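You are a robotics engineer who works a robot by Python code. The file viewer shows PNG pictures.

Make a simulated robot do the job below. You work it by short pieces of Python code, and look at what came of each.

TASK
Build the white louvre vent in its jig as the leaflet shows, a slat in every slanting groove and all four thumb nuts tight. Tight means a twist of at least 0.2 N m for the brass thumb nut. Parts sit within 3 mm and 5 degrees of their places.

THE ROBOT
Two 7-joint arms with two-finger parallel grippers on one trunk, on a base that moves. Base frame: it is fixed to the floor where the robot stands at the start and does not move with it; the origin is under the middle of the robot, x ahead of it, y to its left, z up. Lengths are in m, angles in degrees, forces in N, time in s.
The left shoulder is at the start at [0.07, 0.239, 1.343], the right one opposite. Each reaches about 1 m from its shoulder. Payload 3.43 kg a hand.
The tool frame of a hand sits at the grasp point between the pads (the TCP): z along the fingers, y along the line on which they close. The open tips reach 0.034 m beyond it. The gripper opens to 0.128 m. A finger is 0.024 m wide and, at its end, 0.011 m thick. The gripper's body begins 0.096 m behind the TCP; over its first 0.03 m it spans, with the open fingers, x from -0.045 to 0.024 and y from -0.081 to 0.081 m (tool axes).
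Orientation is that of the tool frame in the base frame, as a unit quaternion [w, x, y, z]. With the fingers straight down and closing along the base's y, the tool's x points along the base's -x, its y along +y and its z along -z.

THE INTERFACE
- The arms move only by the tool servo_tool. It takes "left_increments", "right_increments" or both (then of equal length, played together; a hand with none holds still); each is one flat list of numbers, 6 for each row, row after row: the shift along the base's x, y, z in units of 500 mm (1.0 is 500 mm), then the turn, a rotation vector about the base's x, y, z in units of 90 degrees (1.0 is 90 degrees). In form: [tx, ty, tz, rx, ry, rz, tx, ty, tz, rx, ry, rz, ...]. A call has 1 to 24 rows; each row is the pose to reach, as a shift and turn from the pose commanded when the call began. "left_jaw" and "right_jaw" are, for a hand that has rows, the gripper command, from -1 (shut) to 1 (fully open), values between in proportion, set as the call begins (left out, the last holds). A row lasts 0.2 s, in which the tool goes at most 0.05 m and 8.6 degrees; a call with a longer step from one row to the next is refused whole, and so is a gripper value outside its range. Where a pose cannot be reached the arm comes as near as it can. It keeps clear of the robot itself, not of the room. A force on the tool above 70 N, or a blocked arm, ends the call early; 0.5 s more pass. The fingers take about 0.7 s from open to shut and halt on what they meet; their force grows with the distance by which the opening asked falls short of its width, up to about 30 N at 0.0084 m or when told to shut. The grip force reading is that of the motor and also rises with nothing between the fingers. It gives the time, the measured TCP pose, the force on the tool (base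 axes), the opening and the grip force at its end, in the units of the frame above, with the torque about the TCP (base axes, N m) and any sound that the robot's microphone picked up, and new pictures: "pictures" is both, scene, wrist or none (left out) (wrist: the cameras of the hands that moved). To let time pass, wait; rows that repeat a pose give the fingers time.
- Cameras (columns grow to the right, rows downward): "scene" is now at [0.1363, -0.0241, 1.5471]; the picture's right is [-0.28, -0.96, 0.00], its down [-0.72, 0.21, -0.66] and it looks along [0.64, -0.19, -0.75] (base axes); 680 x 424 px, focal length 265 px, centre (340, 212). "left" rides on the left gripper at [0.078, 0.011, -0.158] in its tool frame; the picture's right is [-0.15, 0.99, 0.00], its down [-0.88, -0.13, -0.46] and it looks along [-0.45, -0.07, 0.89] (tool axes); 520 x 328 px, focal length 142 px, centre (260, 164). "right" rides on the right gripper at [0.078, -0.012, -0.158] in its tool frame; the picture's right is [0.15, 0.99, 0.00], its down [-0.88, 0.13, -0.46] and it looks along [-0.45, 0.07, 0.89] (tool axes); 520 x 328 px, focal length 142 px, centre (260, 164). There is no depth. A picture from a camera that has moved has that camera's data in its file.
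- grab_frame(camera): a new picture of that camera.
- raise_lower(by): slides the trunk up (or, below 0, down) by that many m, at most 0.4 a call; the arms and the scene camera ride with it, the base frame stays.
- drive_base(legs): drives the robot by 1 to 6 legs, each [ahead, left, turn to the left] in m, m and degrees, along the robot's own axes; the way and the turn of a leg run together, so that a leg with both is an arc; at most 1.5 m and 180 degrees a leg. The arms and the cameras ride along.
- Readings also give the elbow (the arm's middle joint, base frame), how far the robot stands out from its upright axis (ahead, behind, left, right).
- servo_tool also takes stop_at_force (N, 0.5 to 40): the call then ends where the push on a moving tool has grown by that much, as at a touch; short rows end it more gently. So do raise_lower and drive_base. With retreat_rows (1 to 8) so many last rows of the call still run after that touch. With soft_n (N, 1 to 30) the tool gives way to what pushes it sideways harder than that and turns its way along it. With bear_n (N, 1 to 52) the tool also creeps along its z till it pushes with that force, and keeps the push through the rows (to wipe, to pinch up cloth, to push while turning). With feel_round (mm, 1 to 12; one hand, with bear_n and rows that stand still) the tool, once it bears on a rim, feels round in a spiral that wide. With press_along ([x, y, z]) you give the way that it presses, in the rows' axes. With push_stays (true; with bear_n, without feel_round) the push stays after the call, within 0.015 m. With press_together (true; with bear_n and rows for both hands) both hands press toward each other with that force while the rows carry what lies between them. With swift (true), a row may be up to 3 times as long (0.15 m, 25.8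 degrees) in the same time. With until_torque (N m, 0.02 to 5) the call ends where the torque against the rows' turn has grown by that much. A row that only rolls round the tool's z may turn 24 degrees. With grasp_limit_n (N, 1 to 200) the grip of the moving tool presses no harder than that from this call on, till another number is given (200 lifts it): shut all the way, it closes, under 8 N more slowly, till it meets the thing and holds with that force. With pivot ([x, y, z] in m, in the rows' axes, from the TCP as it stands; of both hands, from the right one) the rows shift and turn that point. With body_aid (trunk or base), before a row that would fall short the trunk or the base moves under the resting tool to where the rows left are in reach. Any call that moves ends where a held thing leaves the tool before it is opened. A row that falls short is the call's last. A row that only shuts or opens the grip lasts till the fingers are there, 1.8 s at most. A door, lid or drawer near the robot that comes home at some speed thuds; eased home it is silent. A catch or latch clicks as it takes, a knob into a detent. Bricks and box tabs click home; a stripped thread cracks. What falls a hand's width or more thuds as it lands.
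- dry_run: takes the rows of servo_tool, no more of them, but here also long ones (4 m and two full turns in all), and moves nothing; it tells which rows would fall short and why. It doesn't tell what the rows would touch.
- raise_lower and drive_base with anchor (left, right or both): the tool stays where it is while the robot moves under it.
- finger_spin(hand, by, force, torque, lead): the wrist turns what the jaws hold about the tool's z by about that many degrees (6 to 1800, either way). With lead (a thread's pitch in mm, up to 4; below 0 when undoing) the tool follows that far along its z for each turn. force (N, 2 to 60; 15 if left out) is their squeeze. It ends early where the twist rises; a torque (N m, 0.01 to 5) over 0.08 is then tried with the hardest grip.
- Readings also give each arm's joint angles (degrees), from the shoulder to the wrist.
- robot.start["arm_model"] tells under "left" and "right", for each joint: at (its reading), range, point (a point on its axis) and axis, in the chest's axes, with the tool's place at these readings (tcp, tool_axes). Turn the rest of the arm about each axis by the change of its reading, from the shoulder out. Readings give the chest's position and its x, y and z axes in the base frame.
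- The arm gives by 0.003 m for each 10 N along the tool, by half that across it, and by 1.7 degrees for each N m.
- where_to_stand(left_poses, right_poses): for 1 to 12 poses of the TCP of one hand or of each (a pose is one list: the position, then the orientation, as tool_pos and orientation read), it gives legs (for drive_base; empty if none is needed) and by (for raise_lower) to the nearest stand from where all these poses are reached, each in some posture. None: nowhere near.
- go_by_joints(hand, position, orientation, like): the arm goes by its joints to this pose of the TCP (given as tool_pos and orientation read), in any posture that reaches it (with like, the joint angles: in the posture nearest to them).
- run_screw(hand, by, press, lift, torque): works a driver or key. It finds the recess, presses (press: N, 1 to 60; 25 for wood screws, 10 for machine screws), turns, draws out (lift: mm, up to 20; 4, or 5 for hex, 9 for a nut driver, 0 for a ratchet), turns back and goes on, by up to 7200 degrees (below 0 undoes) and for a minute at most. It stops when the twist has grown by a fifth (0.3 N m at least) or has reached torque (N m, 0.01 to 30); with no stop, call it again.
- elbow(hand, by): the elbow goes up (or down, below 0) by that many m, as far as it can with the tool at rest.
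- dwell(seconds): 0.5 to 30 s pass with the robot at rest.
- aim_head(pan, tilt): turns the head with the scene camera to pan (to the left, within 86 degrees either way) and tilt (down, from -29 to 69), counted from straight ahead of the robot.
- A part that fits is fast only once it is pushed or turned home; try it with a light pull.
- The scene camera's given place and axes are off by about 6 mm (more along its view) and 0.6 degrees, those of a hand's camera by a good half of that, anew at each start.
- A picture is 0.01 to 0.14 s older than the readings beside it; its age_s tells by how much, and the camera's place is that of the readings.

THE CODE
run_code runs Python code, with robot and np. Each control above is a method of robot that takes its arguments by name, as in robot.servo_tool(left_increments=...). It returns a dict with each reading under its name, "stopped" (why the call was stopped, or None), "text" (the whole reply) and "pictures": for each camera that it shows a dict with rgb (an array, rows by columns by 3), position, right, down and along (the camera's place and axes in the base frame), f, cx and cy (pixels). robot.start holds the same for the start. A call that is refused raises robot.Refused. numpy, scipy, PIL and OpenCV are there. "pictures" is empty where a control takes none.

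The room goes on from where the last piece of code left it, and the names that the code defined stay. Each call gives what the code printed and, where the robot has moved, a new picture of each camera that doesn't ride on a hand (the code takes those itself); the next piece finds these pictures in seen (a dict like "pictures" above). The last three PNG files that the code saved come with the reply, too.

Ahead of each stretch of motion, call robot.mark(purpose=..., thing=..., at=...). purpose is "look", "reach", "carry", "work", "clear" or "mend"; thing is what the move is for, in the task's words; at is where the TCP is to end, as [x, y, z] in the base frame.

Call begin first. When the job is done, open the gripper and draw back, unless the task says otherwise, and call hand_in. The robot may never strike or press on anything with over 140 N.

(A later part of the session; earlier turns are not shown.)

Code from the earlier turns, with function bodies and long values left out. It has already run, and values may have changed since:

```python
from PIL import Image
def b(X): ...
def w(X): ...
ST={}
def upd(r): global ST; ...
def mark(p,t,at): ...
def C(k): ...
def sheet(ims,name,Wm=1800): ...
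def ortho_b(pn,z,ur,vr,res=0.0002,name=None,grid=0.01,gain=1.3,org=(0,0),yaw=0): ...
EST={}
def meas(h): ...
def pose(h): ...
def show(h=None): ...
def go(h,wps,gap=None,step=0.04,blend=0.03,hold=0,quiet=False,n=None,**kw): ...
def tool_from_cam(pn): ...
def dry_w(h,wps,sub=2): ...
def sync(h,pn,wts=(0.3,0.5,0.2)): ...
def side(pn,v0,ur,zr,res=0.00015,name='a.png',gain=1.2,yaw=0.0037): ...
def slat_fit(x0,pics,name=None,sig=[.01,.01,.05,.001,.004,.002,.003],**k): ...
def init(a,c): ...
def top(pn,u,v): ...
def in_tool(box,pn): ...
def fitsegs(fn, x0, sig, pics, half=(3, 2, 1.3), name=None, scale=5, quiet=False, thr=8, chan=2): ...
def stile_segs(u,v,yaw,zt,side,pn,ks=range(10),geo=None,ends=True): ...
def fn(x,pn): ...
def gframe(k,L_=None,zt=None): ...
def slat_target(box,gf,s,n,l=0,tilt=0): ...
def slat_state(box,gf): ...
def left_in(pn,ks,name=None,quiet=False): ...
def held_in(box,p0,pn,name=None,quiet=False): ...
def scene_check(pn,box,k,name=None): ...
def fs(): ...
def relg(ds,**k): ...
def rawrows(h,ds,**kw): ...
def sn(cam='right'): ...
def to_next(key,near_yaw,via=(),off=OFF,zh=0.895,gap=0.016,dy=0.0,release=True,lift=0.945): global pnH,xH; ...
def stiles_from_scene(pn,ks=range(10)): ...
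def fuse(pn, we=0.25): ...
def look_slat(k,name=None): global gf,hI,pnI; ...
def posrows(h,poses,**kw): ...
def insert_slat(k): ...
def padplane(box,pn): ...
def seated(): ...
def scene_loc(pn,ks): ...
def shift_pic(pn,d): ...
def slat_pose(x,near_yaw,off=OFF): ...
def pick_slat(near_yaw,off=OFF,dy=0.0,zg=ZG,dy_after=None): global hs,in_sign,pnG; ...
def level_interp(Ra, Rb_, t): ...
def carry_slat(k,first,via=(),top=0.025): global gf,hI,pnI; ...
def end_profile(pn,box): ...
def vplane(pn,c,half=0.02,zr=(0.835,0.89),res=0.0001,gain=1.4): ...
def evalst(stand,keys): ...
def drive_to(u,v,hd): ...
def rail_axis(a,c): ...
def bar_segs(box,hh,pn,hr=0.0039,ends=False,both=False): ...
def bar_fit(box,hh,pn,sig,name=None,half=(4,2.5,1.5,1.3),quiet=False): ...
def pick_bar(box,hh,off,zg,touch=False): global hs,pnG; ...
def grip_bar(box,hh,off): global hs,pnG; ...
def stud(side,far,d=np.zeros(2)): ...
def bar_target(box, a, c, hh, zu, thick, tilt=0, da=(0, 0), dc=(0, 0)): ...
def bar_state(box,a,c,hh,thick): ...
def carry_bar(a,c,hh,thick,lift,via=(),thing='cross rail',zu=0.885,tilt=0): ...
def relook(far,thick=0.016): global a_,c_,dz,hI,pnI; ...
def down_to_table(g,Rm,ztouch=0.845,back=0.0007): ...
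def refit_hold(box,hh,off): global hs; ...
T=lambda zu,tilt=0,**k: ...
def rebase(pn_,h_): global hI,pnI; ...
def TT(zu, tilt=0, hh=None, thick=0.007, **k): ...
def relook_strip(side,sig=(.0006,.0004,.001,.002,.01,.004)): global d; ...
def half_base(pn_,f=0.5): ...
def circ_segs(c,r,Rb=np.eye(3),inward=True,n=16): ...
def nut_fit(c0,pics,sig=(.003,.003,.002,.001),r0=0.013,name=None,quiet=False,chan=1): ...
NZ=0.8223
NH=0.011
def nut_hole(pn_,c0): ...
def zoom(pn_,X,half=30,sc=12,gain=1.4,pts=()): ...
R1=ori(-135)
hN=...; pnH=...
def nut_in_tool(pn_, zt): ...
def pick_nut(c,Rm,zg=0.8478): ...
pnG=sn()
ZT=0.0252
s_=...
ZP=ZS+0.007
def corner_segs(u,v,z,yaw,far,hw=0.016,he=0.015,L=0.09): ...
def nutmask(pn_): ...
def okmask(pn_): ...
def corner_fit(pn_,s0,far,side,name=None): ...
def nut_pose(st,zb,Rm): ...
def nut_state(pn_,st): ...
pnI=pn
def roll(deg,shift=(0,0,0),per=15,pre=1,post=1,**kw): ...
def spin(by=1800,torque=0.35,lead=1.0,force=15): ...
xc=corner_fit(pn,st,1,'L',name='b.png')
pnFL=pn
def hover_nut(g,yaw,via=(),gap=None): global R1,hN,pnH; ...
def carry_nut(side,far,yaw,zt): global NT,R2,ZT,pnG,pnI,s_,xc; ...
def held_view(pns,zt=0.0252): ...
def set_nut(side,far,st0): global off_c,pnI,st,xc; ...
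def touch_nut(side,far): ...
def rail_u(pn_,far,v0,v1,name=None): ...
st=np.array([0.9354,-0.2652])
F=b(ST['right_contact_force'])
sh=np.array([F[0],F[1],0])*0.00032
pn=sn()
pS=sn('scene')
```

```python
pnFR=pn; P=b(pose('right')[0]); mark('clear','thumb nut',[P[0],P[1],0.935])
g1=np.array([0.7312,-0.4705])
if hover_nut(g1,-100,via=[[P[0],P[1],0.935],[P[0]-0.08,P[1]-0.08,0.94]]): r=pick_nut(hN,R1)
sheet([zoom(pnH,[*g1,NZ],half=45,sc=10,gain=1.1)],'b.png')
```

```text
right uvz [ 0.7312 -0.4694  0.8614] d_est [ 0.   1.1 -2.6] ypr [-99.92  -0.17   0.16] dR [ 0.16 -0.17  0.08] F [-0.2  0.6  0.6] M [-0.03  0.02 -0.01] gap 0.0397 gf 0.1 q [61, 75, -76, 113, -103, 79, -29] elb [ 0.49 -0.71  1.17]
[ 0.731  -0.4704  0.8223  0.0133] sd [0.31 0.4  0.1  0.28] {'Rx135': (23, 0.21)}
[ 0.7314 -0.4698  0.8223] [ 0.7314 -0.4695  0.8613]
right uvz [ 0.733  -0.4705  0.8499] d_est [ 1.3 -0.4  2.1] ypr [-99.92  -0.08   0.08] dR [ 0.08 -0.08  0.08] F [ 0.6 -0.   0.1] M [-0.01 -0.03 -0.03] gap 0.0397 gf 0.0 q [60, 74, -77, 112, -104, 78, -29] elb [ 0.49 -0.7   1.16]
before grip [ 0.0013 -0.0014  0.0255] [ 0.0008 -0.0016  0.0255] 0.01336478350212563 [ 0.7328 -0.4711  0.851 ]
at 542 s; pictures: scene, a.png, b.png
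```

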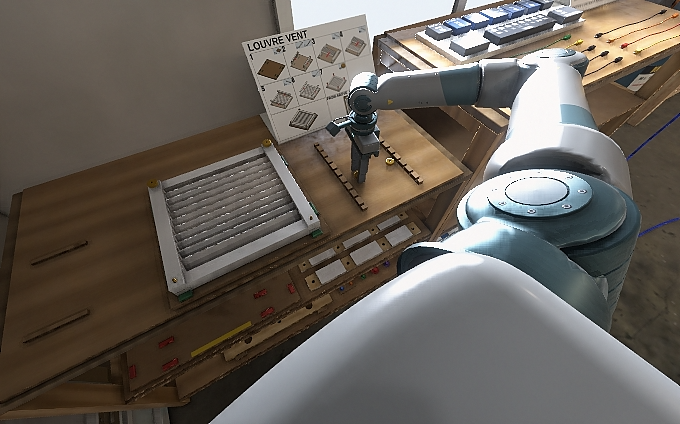

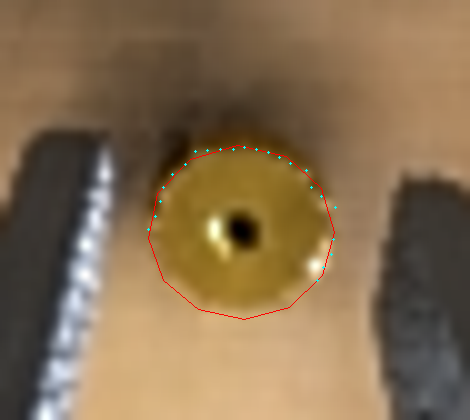

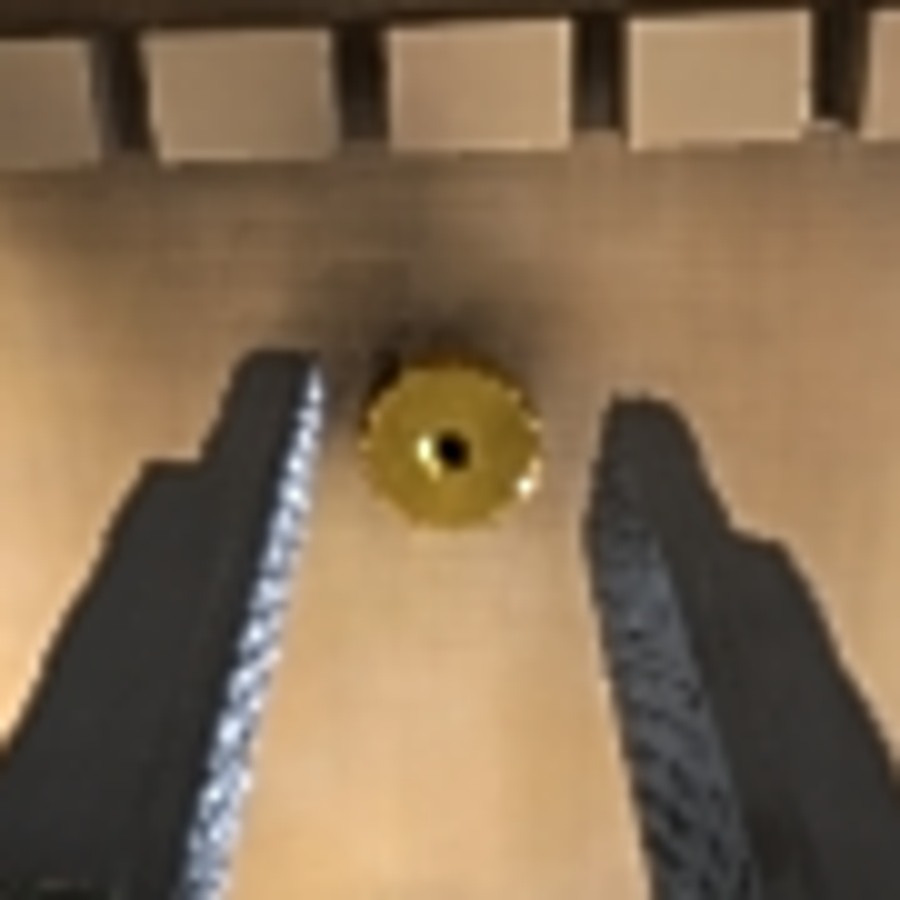

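```python
P=b(pose('right')[0]); go('right',[(P+[-0.0008,0,-0.003],None)],stop_at_force=2.5)
pn=sn(); zt=(ST['right_tool_pos'][2]+tool_from_cam(pn)[0][2])/2-NZ; print(zt,nut_in_tool(pn,zt))
carry_nut('L',0,-70,float(np.clip(zt,0.0245,0.0265))); held_view([pn,pnG,pnI],ZT); import shutil; shutil.copy('a.png','c.png')
ortho_b(pnI,ZP,(round(s_[0],3)-0.022,round(s_[0],3)+0.022),(round(s_[1],3)-0.022,round(s_[1],3)+0.022),res=0.00005,name='a.png',grid=0.002,gain=1.1); None
```

```text
right uvz [ 0.7307 -0.4709  0.8465] d_est [-0.1 -0.7  1.7] ypr [-99.92  -0.17   0.16] dR [ 0.16 -0.17  0.08] F [ 0.6  0.2 -0.7] M [ 0.02 -0.01 -0.01] gap 0.0397 gf 0.0 q [60, 74, -77, 112, -104, 78, -29] elb [ 0.5  -0.71  1.16]
0.024190096620771984 (array([-0.0003, -0.0002,  0.0242]), array([-0.0007, -0.0005,  0.0242]), np.float64(0.01319572780532662))
right uvz [ 0.7307 -0.471   0.8462] d_est [-0.1 -0.8  1.4] ypr [-99.92  -0.09   0.24] dR [ 0.24 -0.09  0.08] F [-0.4  0.1  1.3] M [-0.02  0.02  0.  ] gap 0.0258 gf 29.7 q [60, 74, -77, 112, -104, 78, -29] elb [ 0.5  -0.71  1.16]
(array([-0.0006,  0.0002,  0.0245]), array([-0.0005,  0.0005,  0.0245]), np.float64(0.013208312435368606))
right uvz [0.6258 0.0624 0.9522] d_est [ 0.5 -1.1  0.2] ypr [-70.1   -0.19  -0.12] dR [-0.12 -0.19 -0.1 ] F [-1.6  0.2 -0.3] M [ 0.03 -0.01  0.05] gap 0.0258 gf 30.0 q [80, 7, -84, 104, -99, 97, -1] elb [ 0.7  -0.26  1.16]
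[0.6233 0.0644 0.8657 0.0032] sd [0.33 0.21 0.6  2.55] {'Rx139': (56, 0.1)}
[0.6253 0.0635] [0.6268 0.0638 0.9533]
at 548 s; pictures: scene, b.png, c.png, a.png
```

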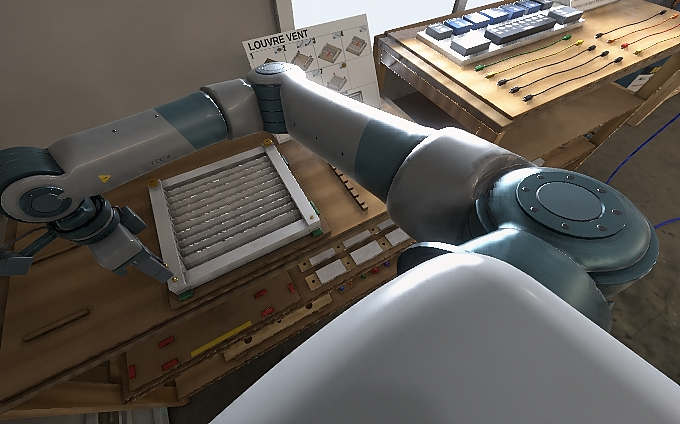

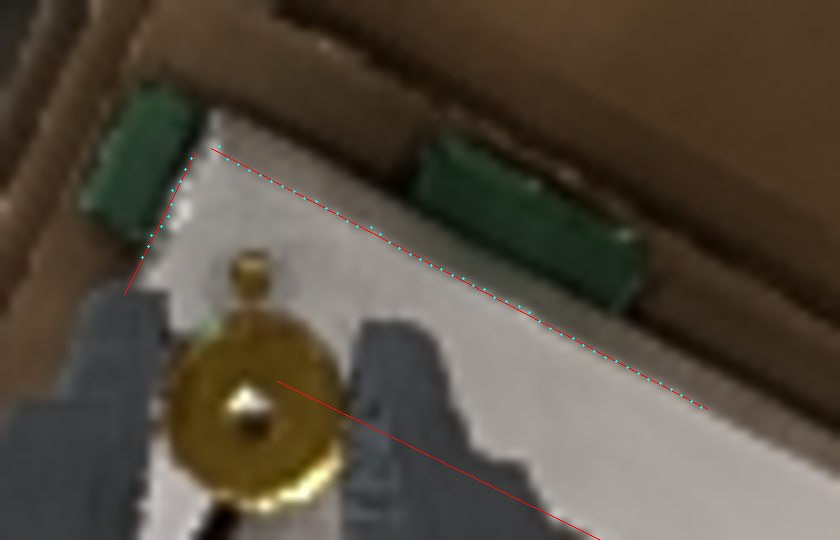

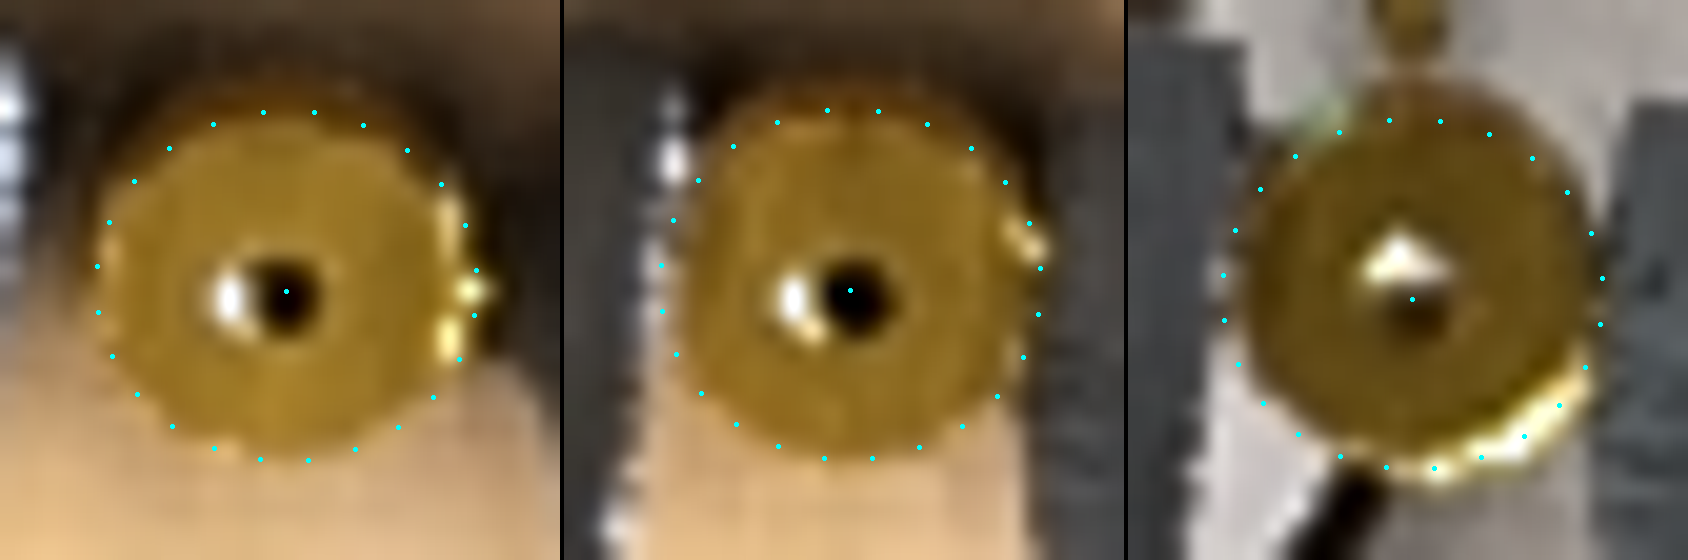

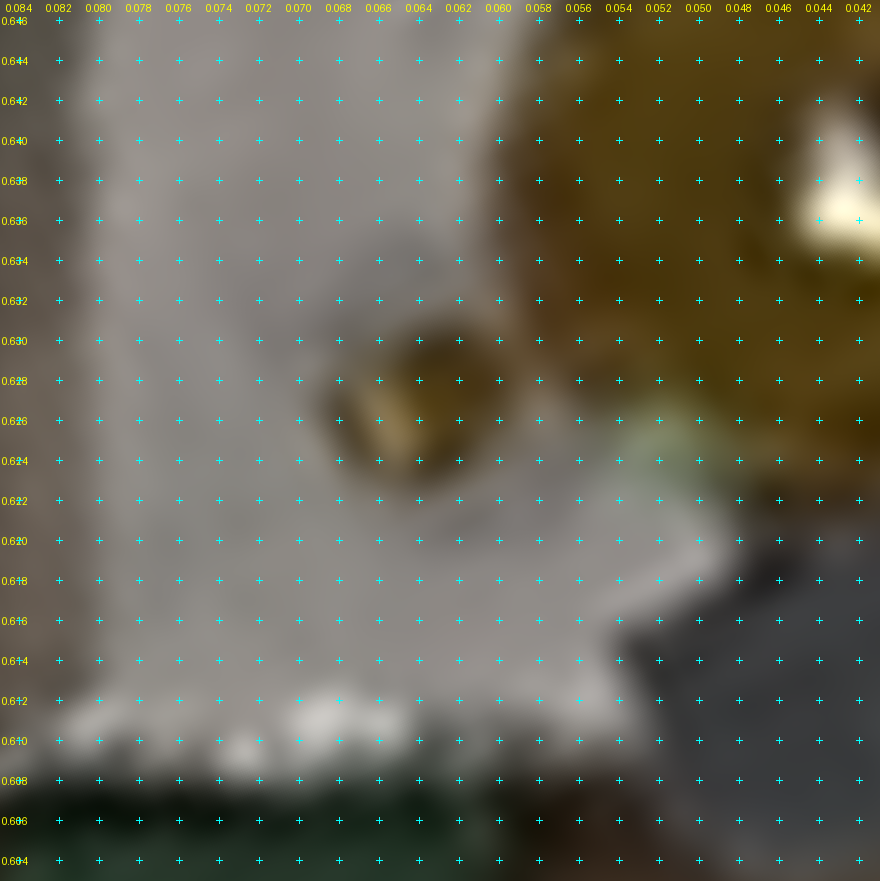

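```python
NT=np.array([-0.0003,-0.0002,ZT+NH])
set_nut('L',0,[0.6262,0.0650])
```

```text
right uvz [0.6257 0.0644 0.9184] d_est [-0.6 -0.9 -0.1] ypr [-70.1   -0.19  -0.12] dR [-0.12 -0.19 -0.1 ] F [ 0.4  1.1 -0.5] M [ 0.02 -0.02  0.04] gap 0.0258 gf 30.2 q [78, 7, -87, 103, -102, 95, -2] elb [ 0.69 -0.27  1.14]
[0.6221 0.0639 0.8657 0.0028] sd [0.39 0.31 0.6  2.91] {'Rx140': (28, 0.11)}
nut bottom - stud (mm) [1.1 0.7] z 0.8838 z by reading 0.8829 F [ 0.4  1.1 -0.5] M [ 0.02 -0.02  0.04]
at 550 s; pictures: scene, b.png
```

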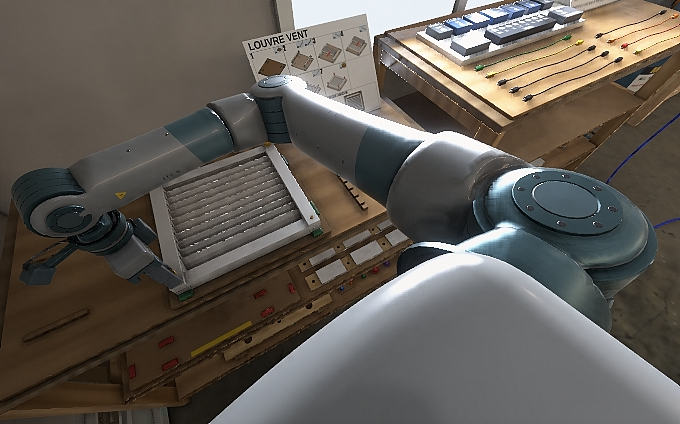

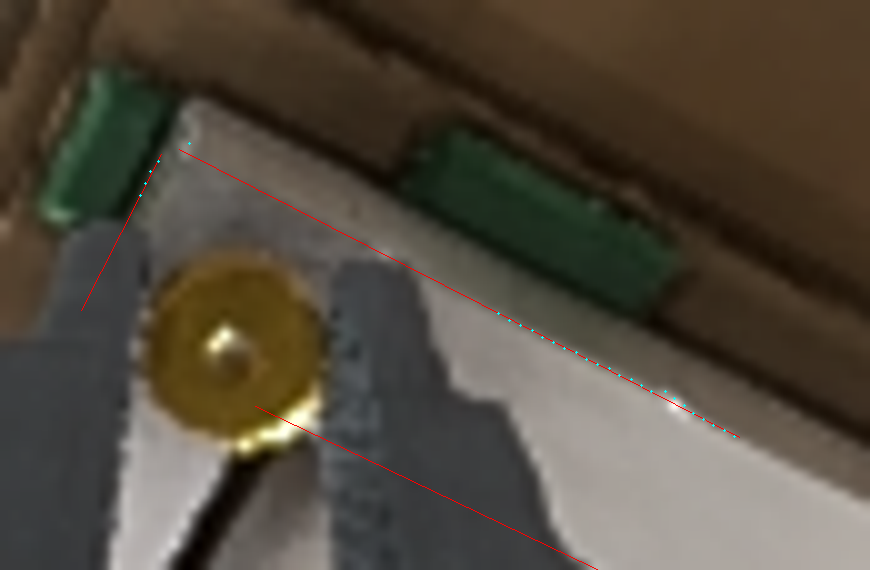

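```python
st_true=st+[0.0003,0]; off_c=st_true-xc[:2]; st=st_true+[0.0004,0.0003]
r=touch_nut('L',0); print(ST["right joints allow a turn about the tool's z of"])
```

```text
right uvz [0.6224 0.0631 0.9078] d_est [-3.4 -2.1  2.8] ypr [-70.1   -0.13  -0.22] dR [-0.22 -0.13 -0.1 ] F [ 0.8 -1.3  0.2] M [ 0.   -0.04 -0.01] gap 0.0258 gf 30.1 q [77, 7, -87, 103, -103, 94, -2] elb [ 0.69 -0.27  1.13]
["stopped in row 9 (right hand): the force on the tool changed by as much as was asked; the commanded pose now lies on the row's line, as far along as the tool got"]
[0.6222 0.0642 0.8657 0.0028] sd [0.42 0.31 0.6  2.91] {'Rx141': (27, 0.09)}
nut bottom - stud (mm) [ 0.4 -0.9] z 0.8721 z by reading 0.8723 F [ 0.8 -1.3  0.2] M [ 0.   -0.04 -0.01]
[180.0, -170.0]
at 552 s; pictures: scene, b.png
```

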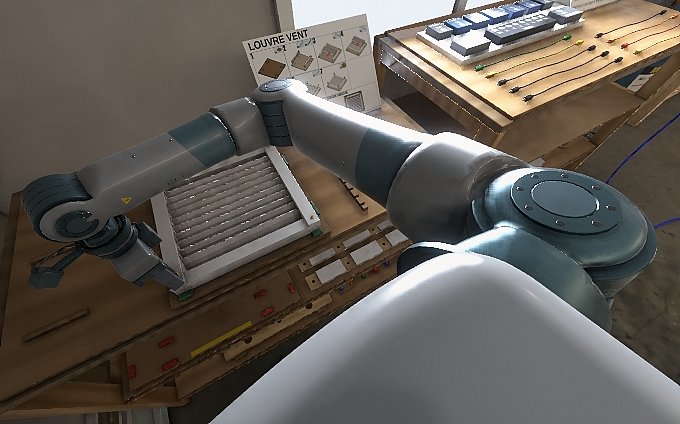

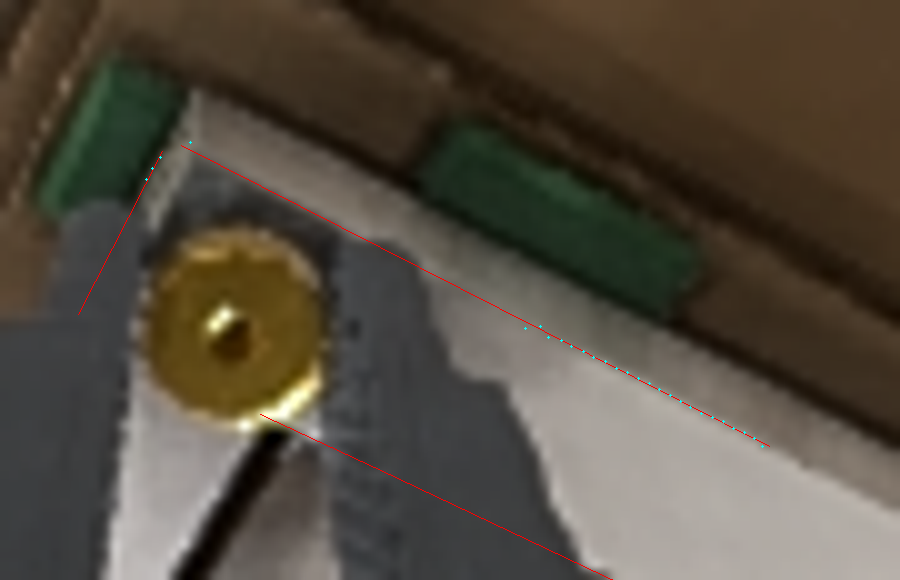

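```python
def start_and_spin(at,deg,shift=(0,0,0)):
    mark('work','thumb nut',[at[0],at[1],0.903])
    r_=roll(deg,shift=shift,pre=1,bear_n=5,until_torque=0.15)
    zb=ST['right_tool_pos'][2]-NT[2]; print('nut bottom',zb)
    if r_['stopped'] or zb>0.8745: return r_
    F=b(ST['right_contact_force'])
    if np.hypot(F[0],F[1])>3:
        sh=np.array([F[0],F[1],0])*0.0003; upd(robot.servo_tool(right_increments=[float(v) for v in w(sh)/0.5]+[0,0,0])); EST['right']=meas('right'); show('right')
    r_=spin(torque=0.28,lead=1.2); return r_
r=start_and_spin(st,155,shift=(0.0002,-0.0003,0))
pn=sn(); sheet([zoom(pn,[*st,0.877],half=40,sc=11,gain=1.2,pts=[[*st,0.8767]])],'a.png'); print(b(tool_from_cam(pn)[0]))
```

```text
right uvz [0.625  0.062  0.9073] d_est [0. 0. 0.] ypr [135.32  -0.21  -0.44] dR [0. 0. 0.] F [ 2.3 -3.   4.2] M [-0.1  -0.11  0.02] gap 0.0258 gf 30.4 q [64, 5, -73, 103, -114, 109, 147] elb [ 0.66 -0.26  1.05]
["right joints allow a turn about the tool's z of: [20.0, -320.0]"]
nut bottom 0.8718
right uvz [0.625  0.062  0.9073] d_est [0. 0. 0.] ypr [135.06  -0.14  -0.29] dR [0. 0. 0.] F [ 1.8 -1.4  4.1] M [-0.07 -0.07  0.01] gap 0.0258 gf 30.2 q [65, 5, -74, 103, -112, 107, 148] elb [ 0.67 -0.26  1.06]
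right uvz [0.6248 0.0629 0.9061] d_est [0. 0. 0.] ypr [135.42   0.3   -0.5 ] dR [0. 0. 0.] F [-0.3  0.3  0.5] M [ 0.02 -0.01  0.  ] gap 0.0407 gf 0.0 q [69, 6, -79, 102, -109, 103, 149] elb [ 0.67 -0.26  1.08]
['clock: 619.9', 'fingers rolled: 1080.0', 'strokes: 7'] None
[0.6242 0.0636 0.9053]
at 620 s; pictures: scene, a.png
```

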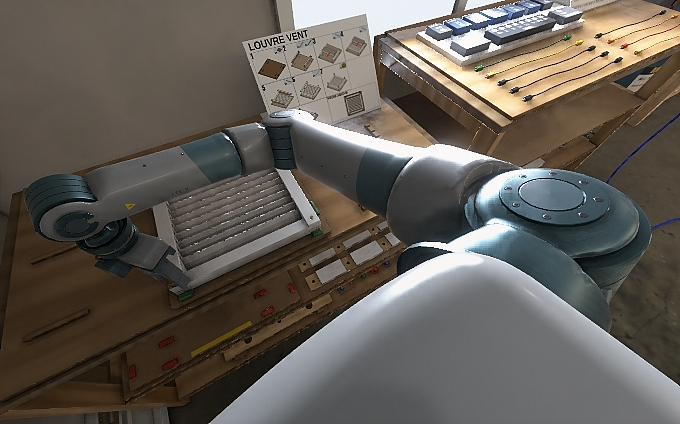

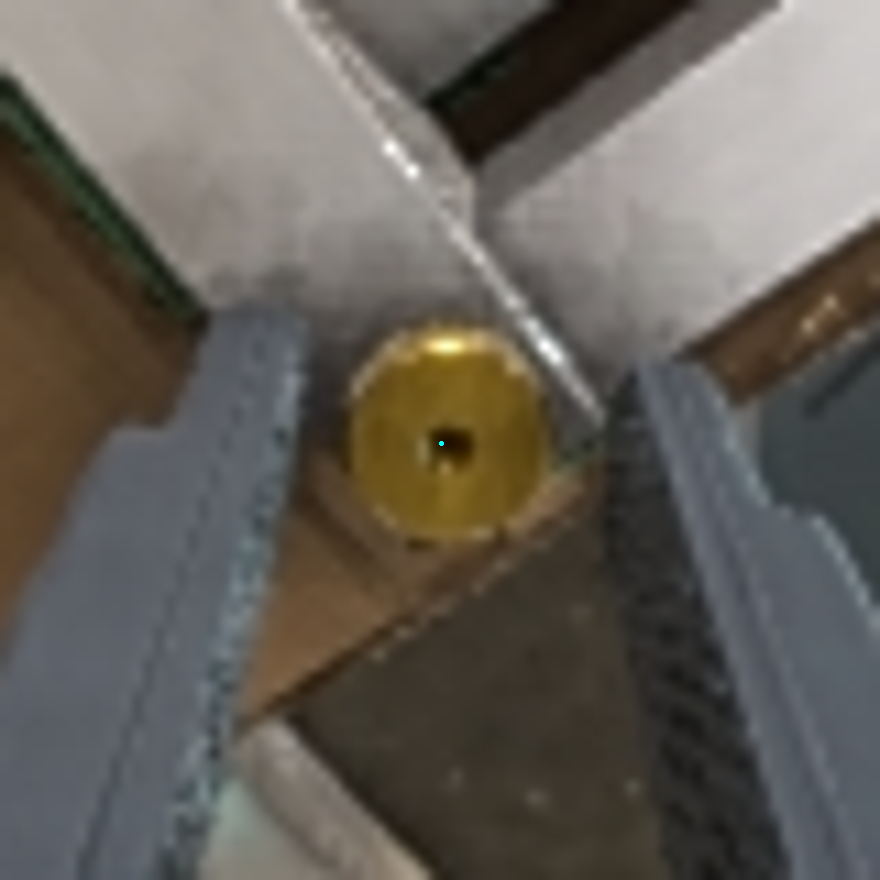

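```python
r=spin(torque=0.28,lead=1.2)
pn=sn(); pS=sn('scene'); sheet([zoom(pn,[*st,0.877],half=40,sc=11,gain=1.2,pts=[[*st,0.8767]]),zoom(pS,[*st,0.877],half=22,sc=20,gain=1.4,pts=[[*st,0.8657],[*st,0.8767]])],'a.png'); print(b(tool_from_cam(pn)[0]))
```

```text
right uvz [0.625  0.063  0.9064] d_est [0. 0. 0.] ypr [-133.98    0.62   -0.56] dR [0. 0. 0.] F [-0.1 -0.   0.1] M [ 0.02  0.   -0.01] gap 0.0407 gf 0.1 q [76, 7, -87, 102, -103, 94, 61] elb [ 0.69 -0.26  1.13]
['clock: 663.1', 'fingers rolled: 448.0', 'strokes: 5', 'stopped: the twist at the wrist rose to the torque asked for'] the twist at the wrist rose to the torque asked for
[0.6263 0.0637 0.9065]
at 663 s; pictures: scene, a.png
```

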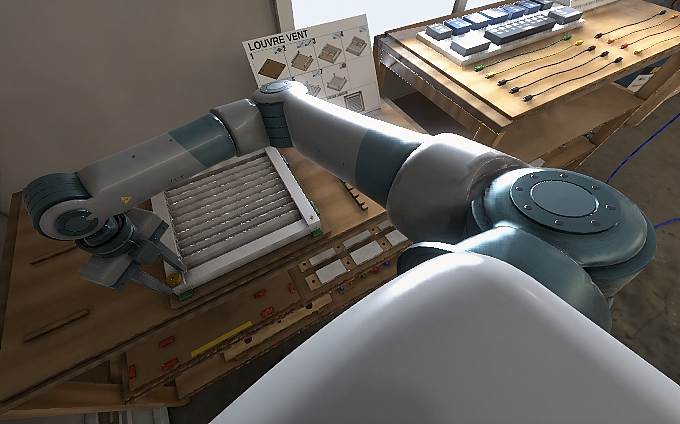

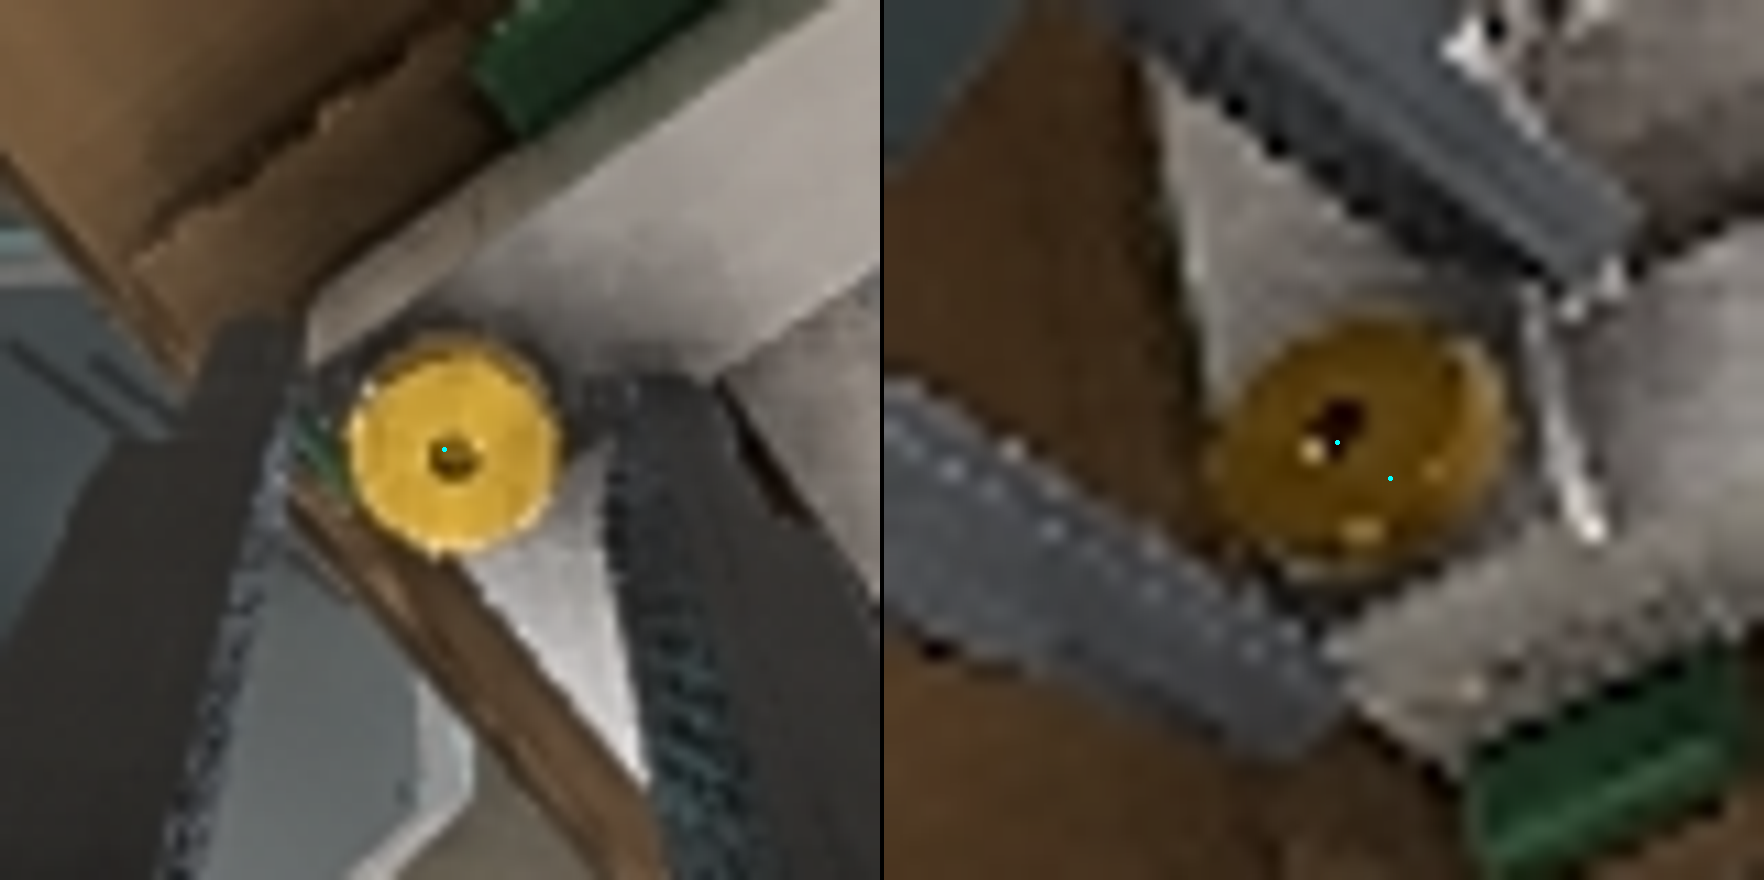

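```python
pnNL=pn; pSNL=pS
ims=[]
for p_,s0 in (('Rx139',stud('L',0)),(pnNL,stud('L',0)),(pSNL,stud('L',0))):
    ortho_b(p_,ZP,(0.595,0.655),(0.034,0.094),res=0.0001,name='t.png',grid=0.005,gain=1.3); ims.append(Image.open('t.png').copy()); print(p_,b(C(p_)['position']))
sheet(ims,'a.png',Wm=1900)
ims=[]
for p_ in ('Rx114',pnFL,'Rx122'):
    ortho_b(p_,ZP,(0.905,0.965),(0.034,0.094),res=0.0001,name='t.png',grid=0.005,gain=1.3); ims.append(Image.open('t.png').copy()); print(p_,b(C(p_)['position']))
sheet(ims,'b.png',Wm=1900)
import os; os.remove('t.png')
```

```text
Rx139 [0.5895 0.1316 1.1068]
Rx143 [0.6723 0.128  1.0593]
Sx144 [ 0.275  -0.1464  1.4264]
Rx114 [0.9359 0.1425 1.1053]
Rx120 [1.0032 0.0994 1.0589]
Rx122 [0.9891 0.105  1.1113]
at 663 s; pictures: a.png, b.png
```

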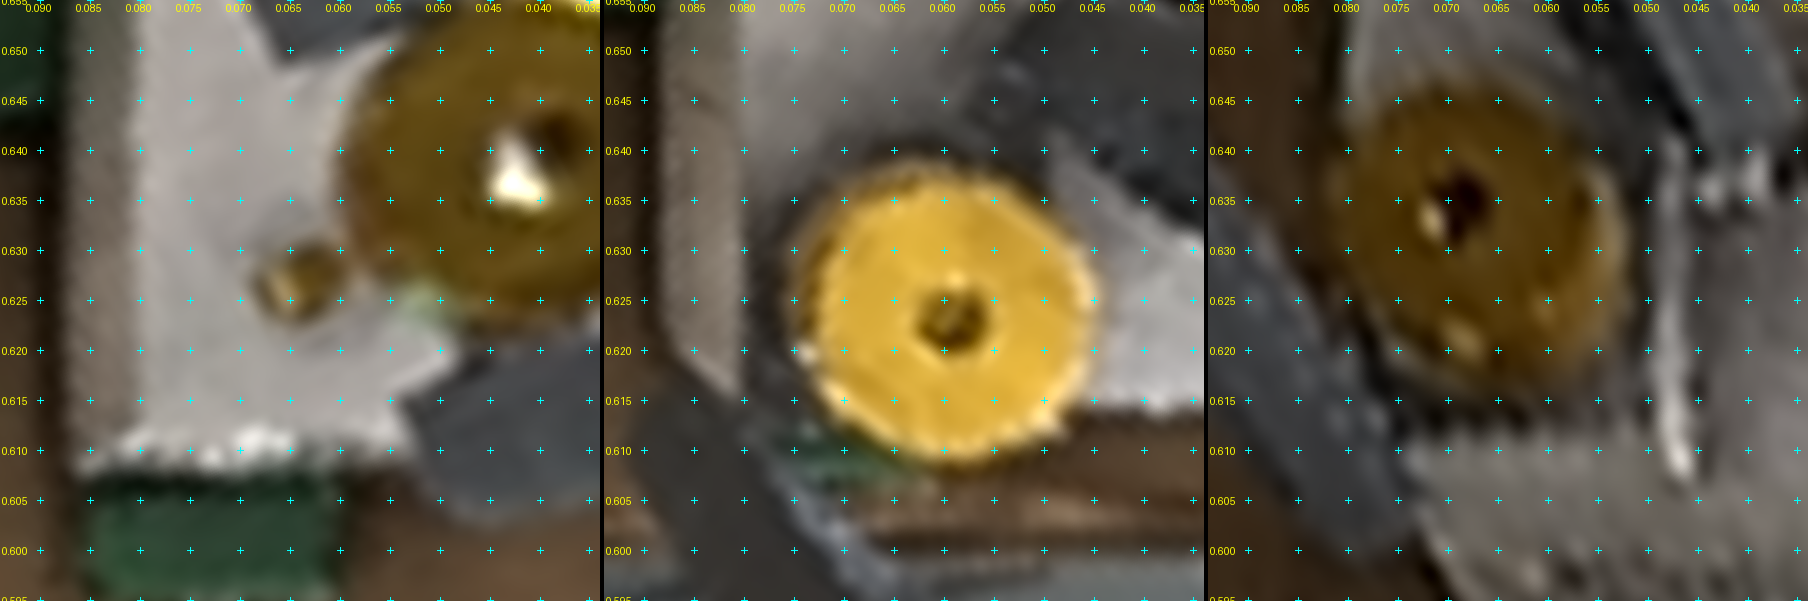

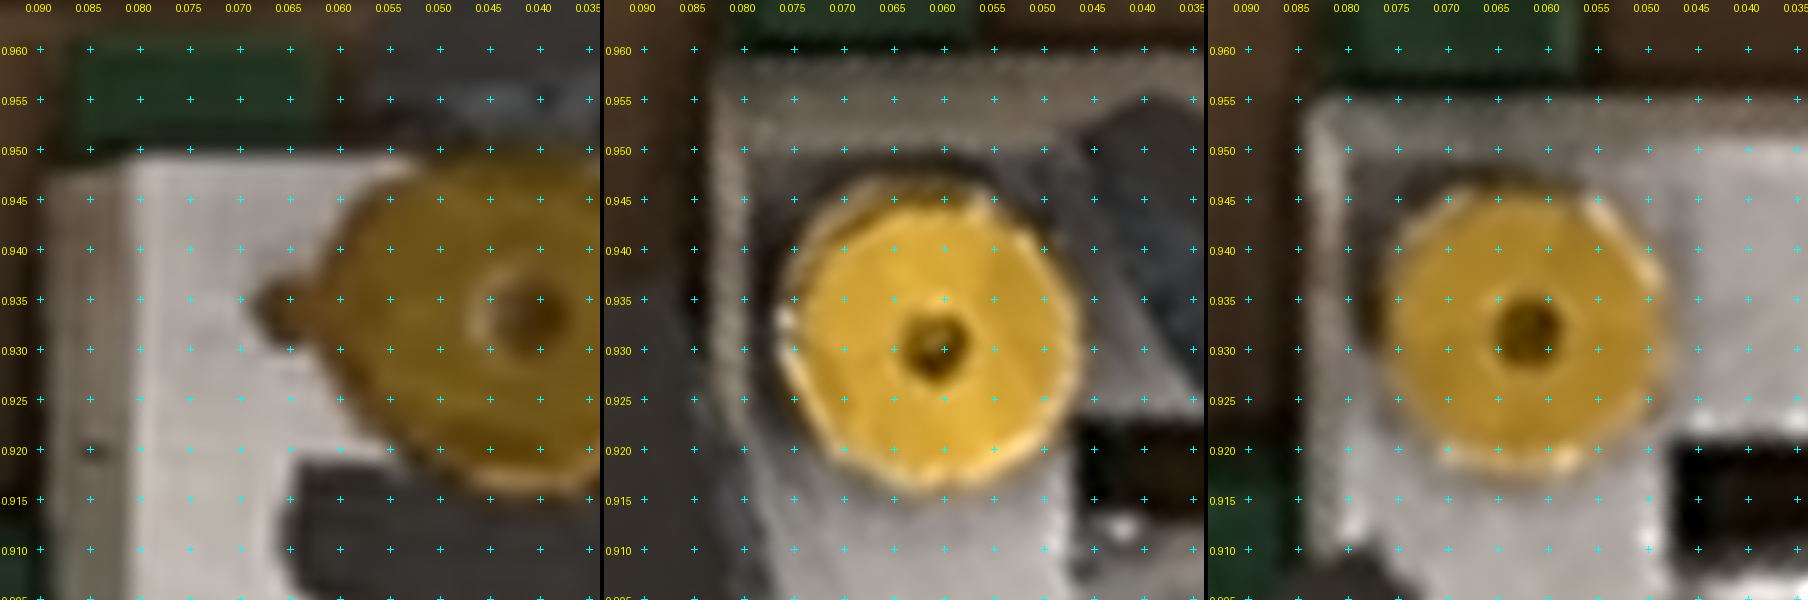

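```python
P=b(pose('right')[0]); mark('clear','thumb nut',[P[0],P[1],0.935])
g3=np.array([0.7298,-0.5875])
if hover_nut(g3,-90,via=[[P[0],P[1],0.936],[0.67,-0.2,0.94],[0.715,-0.48,0.935]]): 
    r=pick_nut(hN,R1,zg=0.8475)
sheet([zoom(pnH,[*g3,NZ],half=45,sc=10,gain=1.1)],'b.png')
```

```text
right uvz [ 0.731  -0.589   0.8627] d_est [ 1.2 -1.5 -1.3] ypr [-90.31   0.16  -0.01] dR [-0.01  0.16 -0.31] F [ 0.1 -0.1  0.7] M [-0.    0.02  0.03] gap 0.0407 gf 0.2 q [66, 84, -83, 104, -97, 74, -56] elb [ 0.44 -0.73  1.2 ]
[ 0.7286 -0.5885  0.8223  0.0133] sd [0.25 0.22 0.1  0.17] {'Rx145': (33, 0.17)}
[ 0.7289 -0.588   0.8223] [ 0.7297 -0.5874  0.864 ]
right uvz [ 0.7306 -0.5886  0.848 ] d_est [ 1.5 -0.3  0.5] ypr [-90.31   0.16  -0.01] dR [-0.01  0.16 -0.31] F [-0.9  0.9  0.8] M [ 0.   -0.01 -0.01] gap 0.0407 gf 0.1 q [64, 83, -84, 103, -98, 72, -56] elb [ 0.44 -0.73  1.2 ]
before grip [ 0.     -0.0008  0.0252] [ 0.0001 -0.0012  0.0252] 0.013311549824269884 [ 0.7311 -0.5871  0.8471]
at 670 s; pictures: scene, a.png, b.png
```

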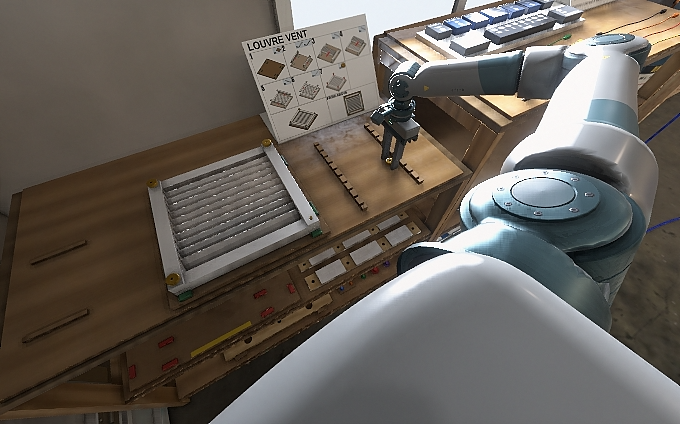

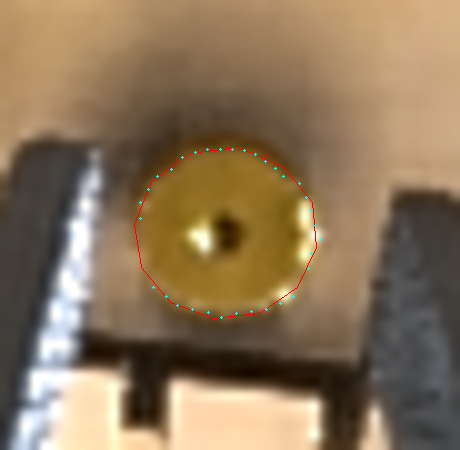

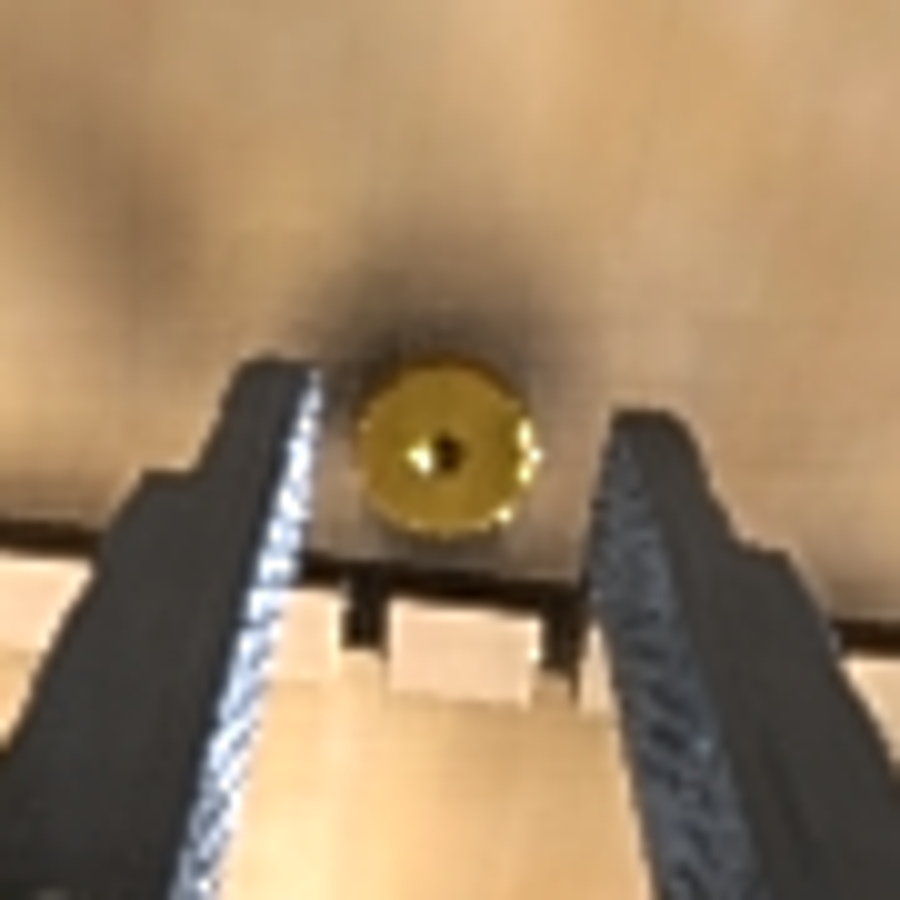

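```python
carry_nut('R',0,-85,0.0252); shutil.copy('a.png','d.png'); held_view([pnG,pnI],ZT)
```

```text
right uvz [ 0.7306 -0.5874  0.8477] d_est [1.4 0.9 0.2] ypr [-89.82   0.17   0.15] dR [0.15 0.17 0.18] F [-0.1  1.   0.3] M [-0.03  0.03 -0.02] gap 0.0257 gf 29.5 q [64, 83, -84, 103, -98, 72, -57] elb [ 0.44 -0.73  1.2 ]
(array([-0.0006,  0.0002,  0.0252]), array([-0.0004,  0.0006,  0.0252]), np.float64(0.013418823386848142))
right uvz [ 0.6255 -0.2645  0.9515] d_est [-0.8  0.4 -0.5] ypr [-85.12  -0.34  -0.13] dR [-0.13 -0.34 -0.12] F [ 0.  -0.2  0.2] M [-0.02  0.04 -0.02] gap 0.0257 gf 30.5 q [78, 54, -84, 137, -98, 93, 0] elb [ 0.61 -0.6   1.18]
[ 0.626  -0.2636  0.8657  0.0024] sd [0.41 0.27 0.59 2.77] {'Rx148': (50, 0.12)}
[ 0.6263 -0.2649] [ 0.6266 -0.263   0.9522]
at 674 s; pictures: scene, b.png, d.png, a.png
```

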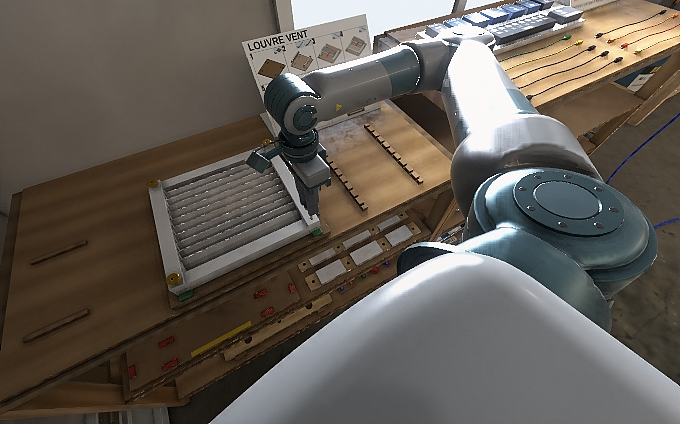

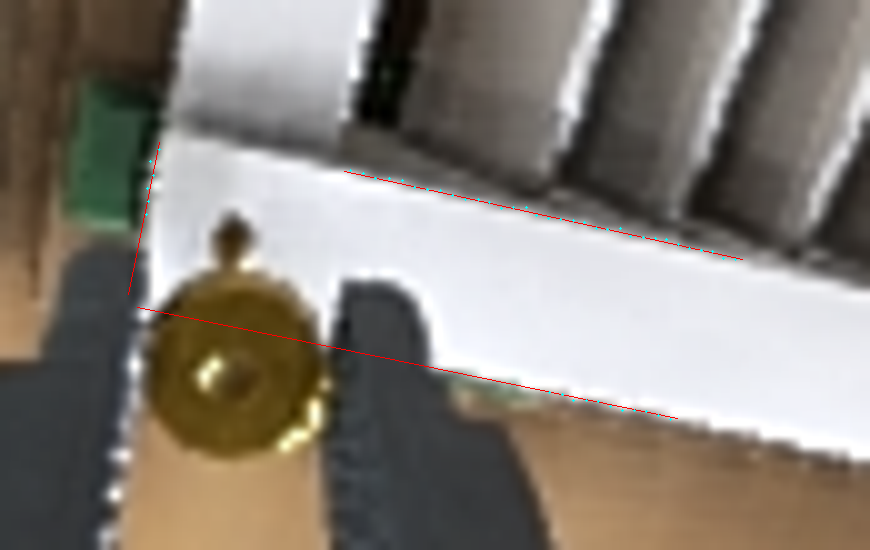

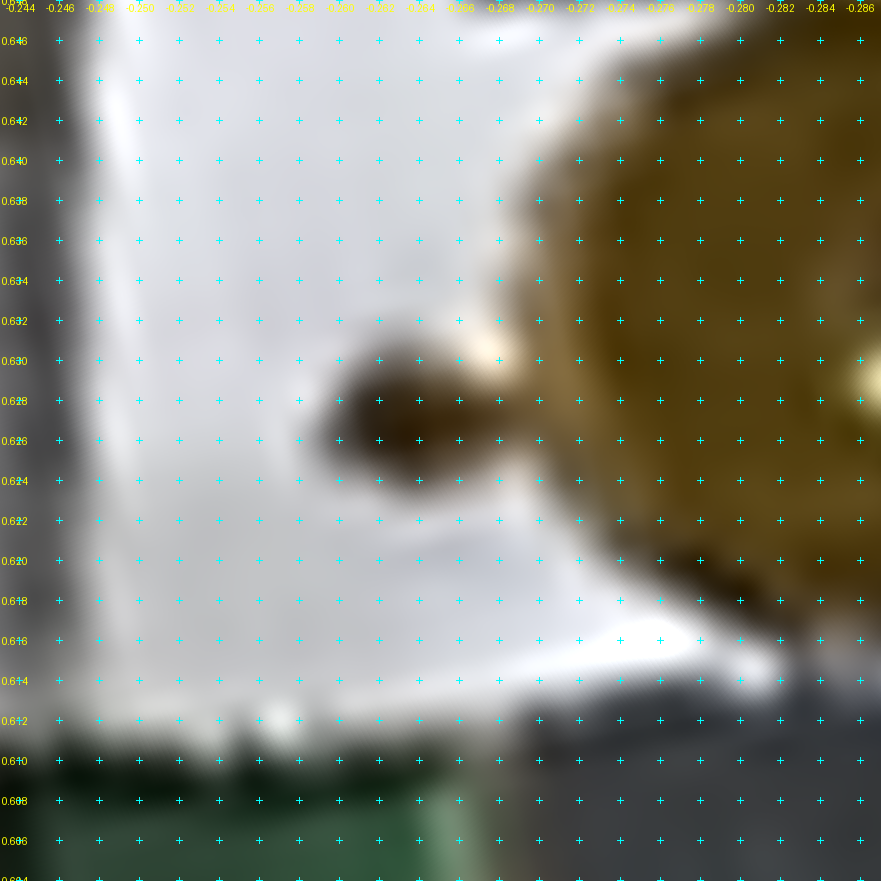

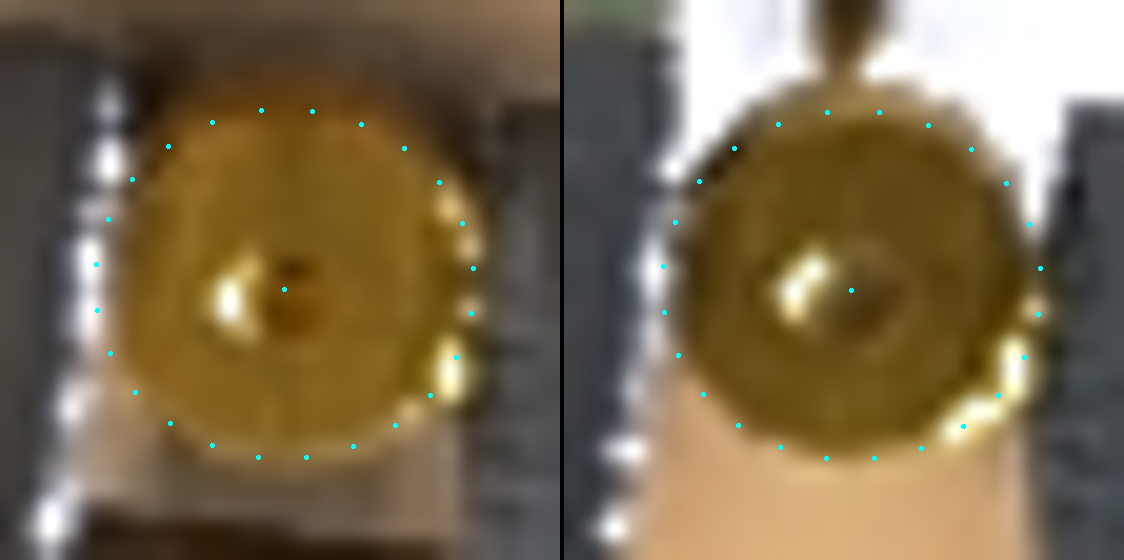

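```python
NT=np.array([-0.0004,-0.0002,ZT+NH]); pnJ=pnI
set_nut('R',0,[0.6270,-0.2636])
for p_ in (pnJ,pnI): print(p_,rail_u(p_,0,-0.235,-0.17))
```

```text
right uvz [ 0.6269 -0.2644  0.9195] d_est [-0.3 -1.3  0.3] ypr [-85.28  -0.16   0.02] dR [ 0.02 -0.16 -0.28] F [0.  0.6 0.4] M [-0.02 -0.    0.05] gap 0.0257 gf 29.4 q [74, 54, -85, 136, -102, 91, -1] elb [ 0.61 -0.6   1.16]
[ 0.6251 -0.2644  0.8656  0.0027] sd [0.67 0.26 0.58 2.67] {'Rx149': (53, 0.1)}
nut bottom - stud (mm) [-0.2 -0.4] z 0.8825 z by reading 0.8833 F [0.  0.6 0.4] M [-0.02 -0.    0.05]
Rx148 [0.6258 0.6269]
Rx149 [0.6248 0.6255]
at 675 s; pictures: scene, b.png
```

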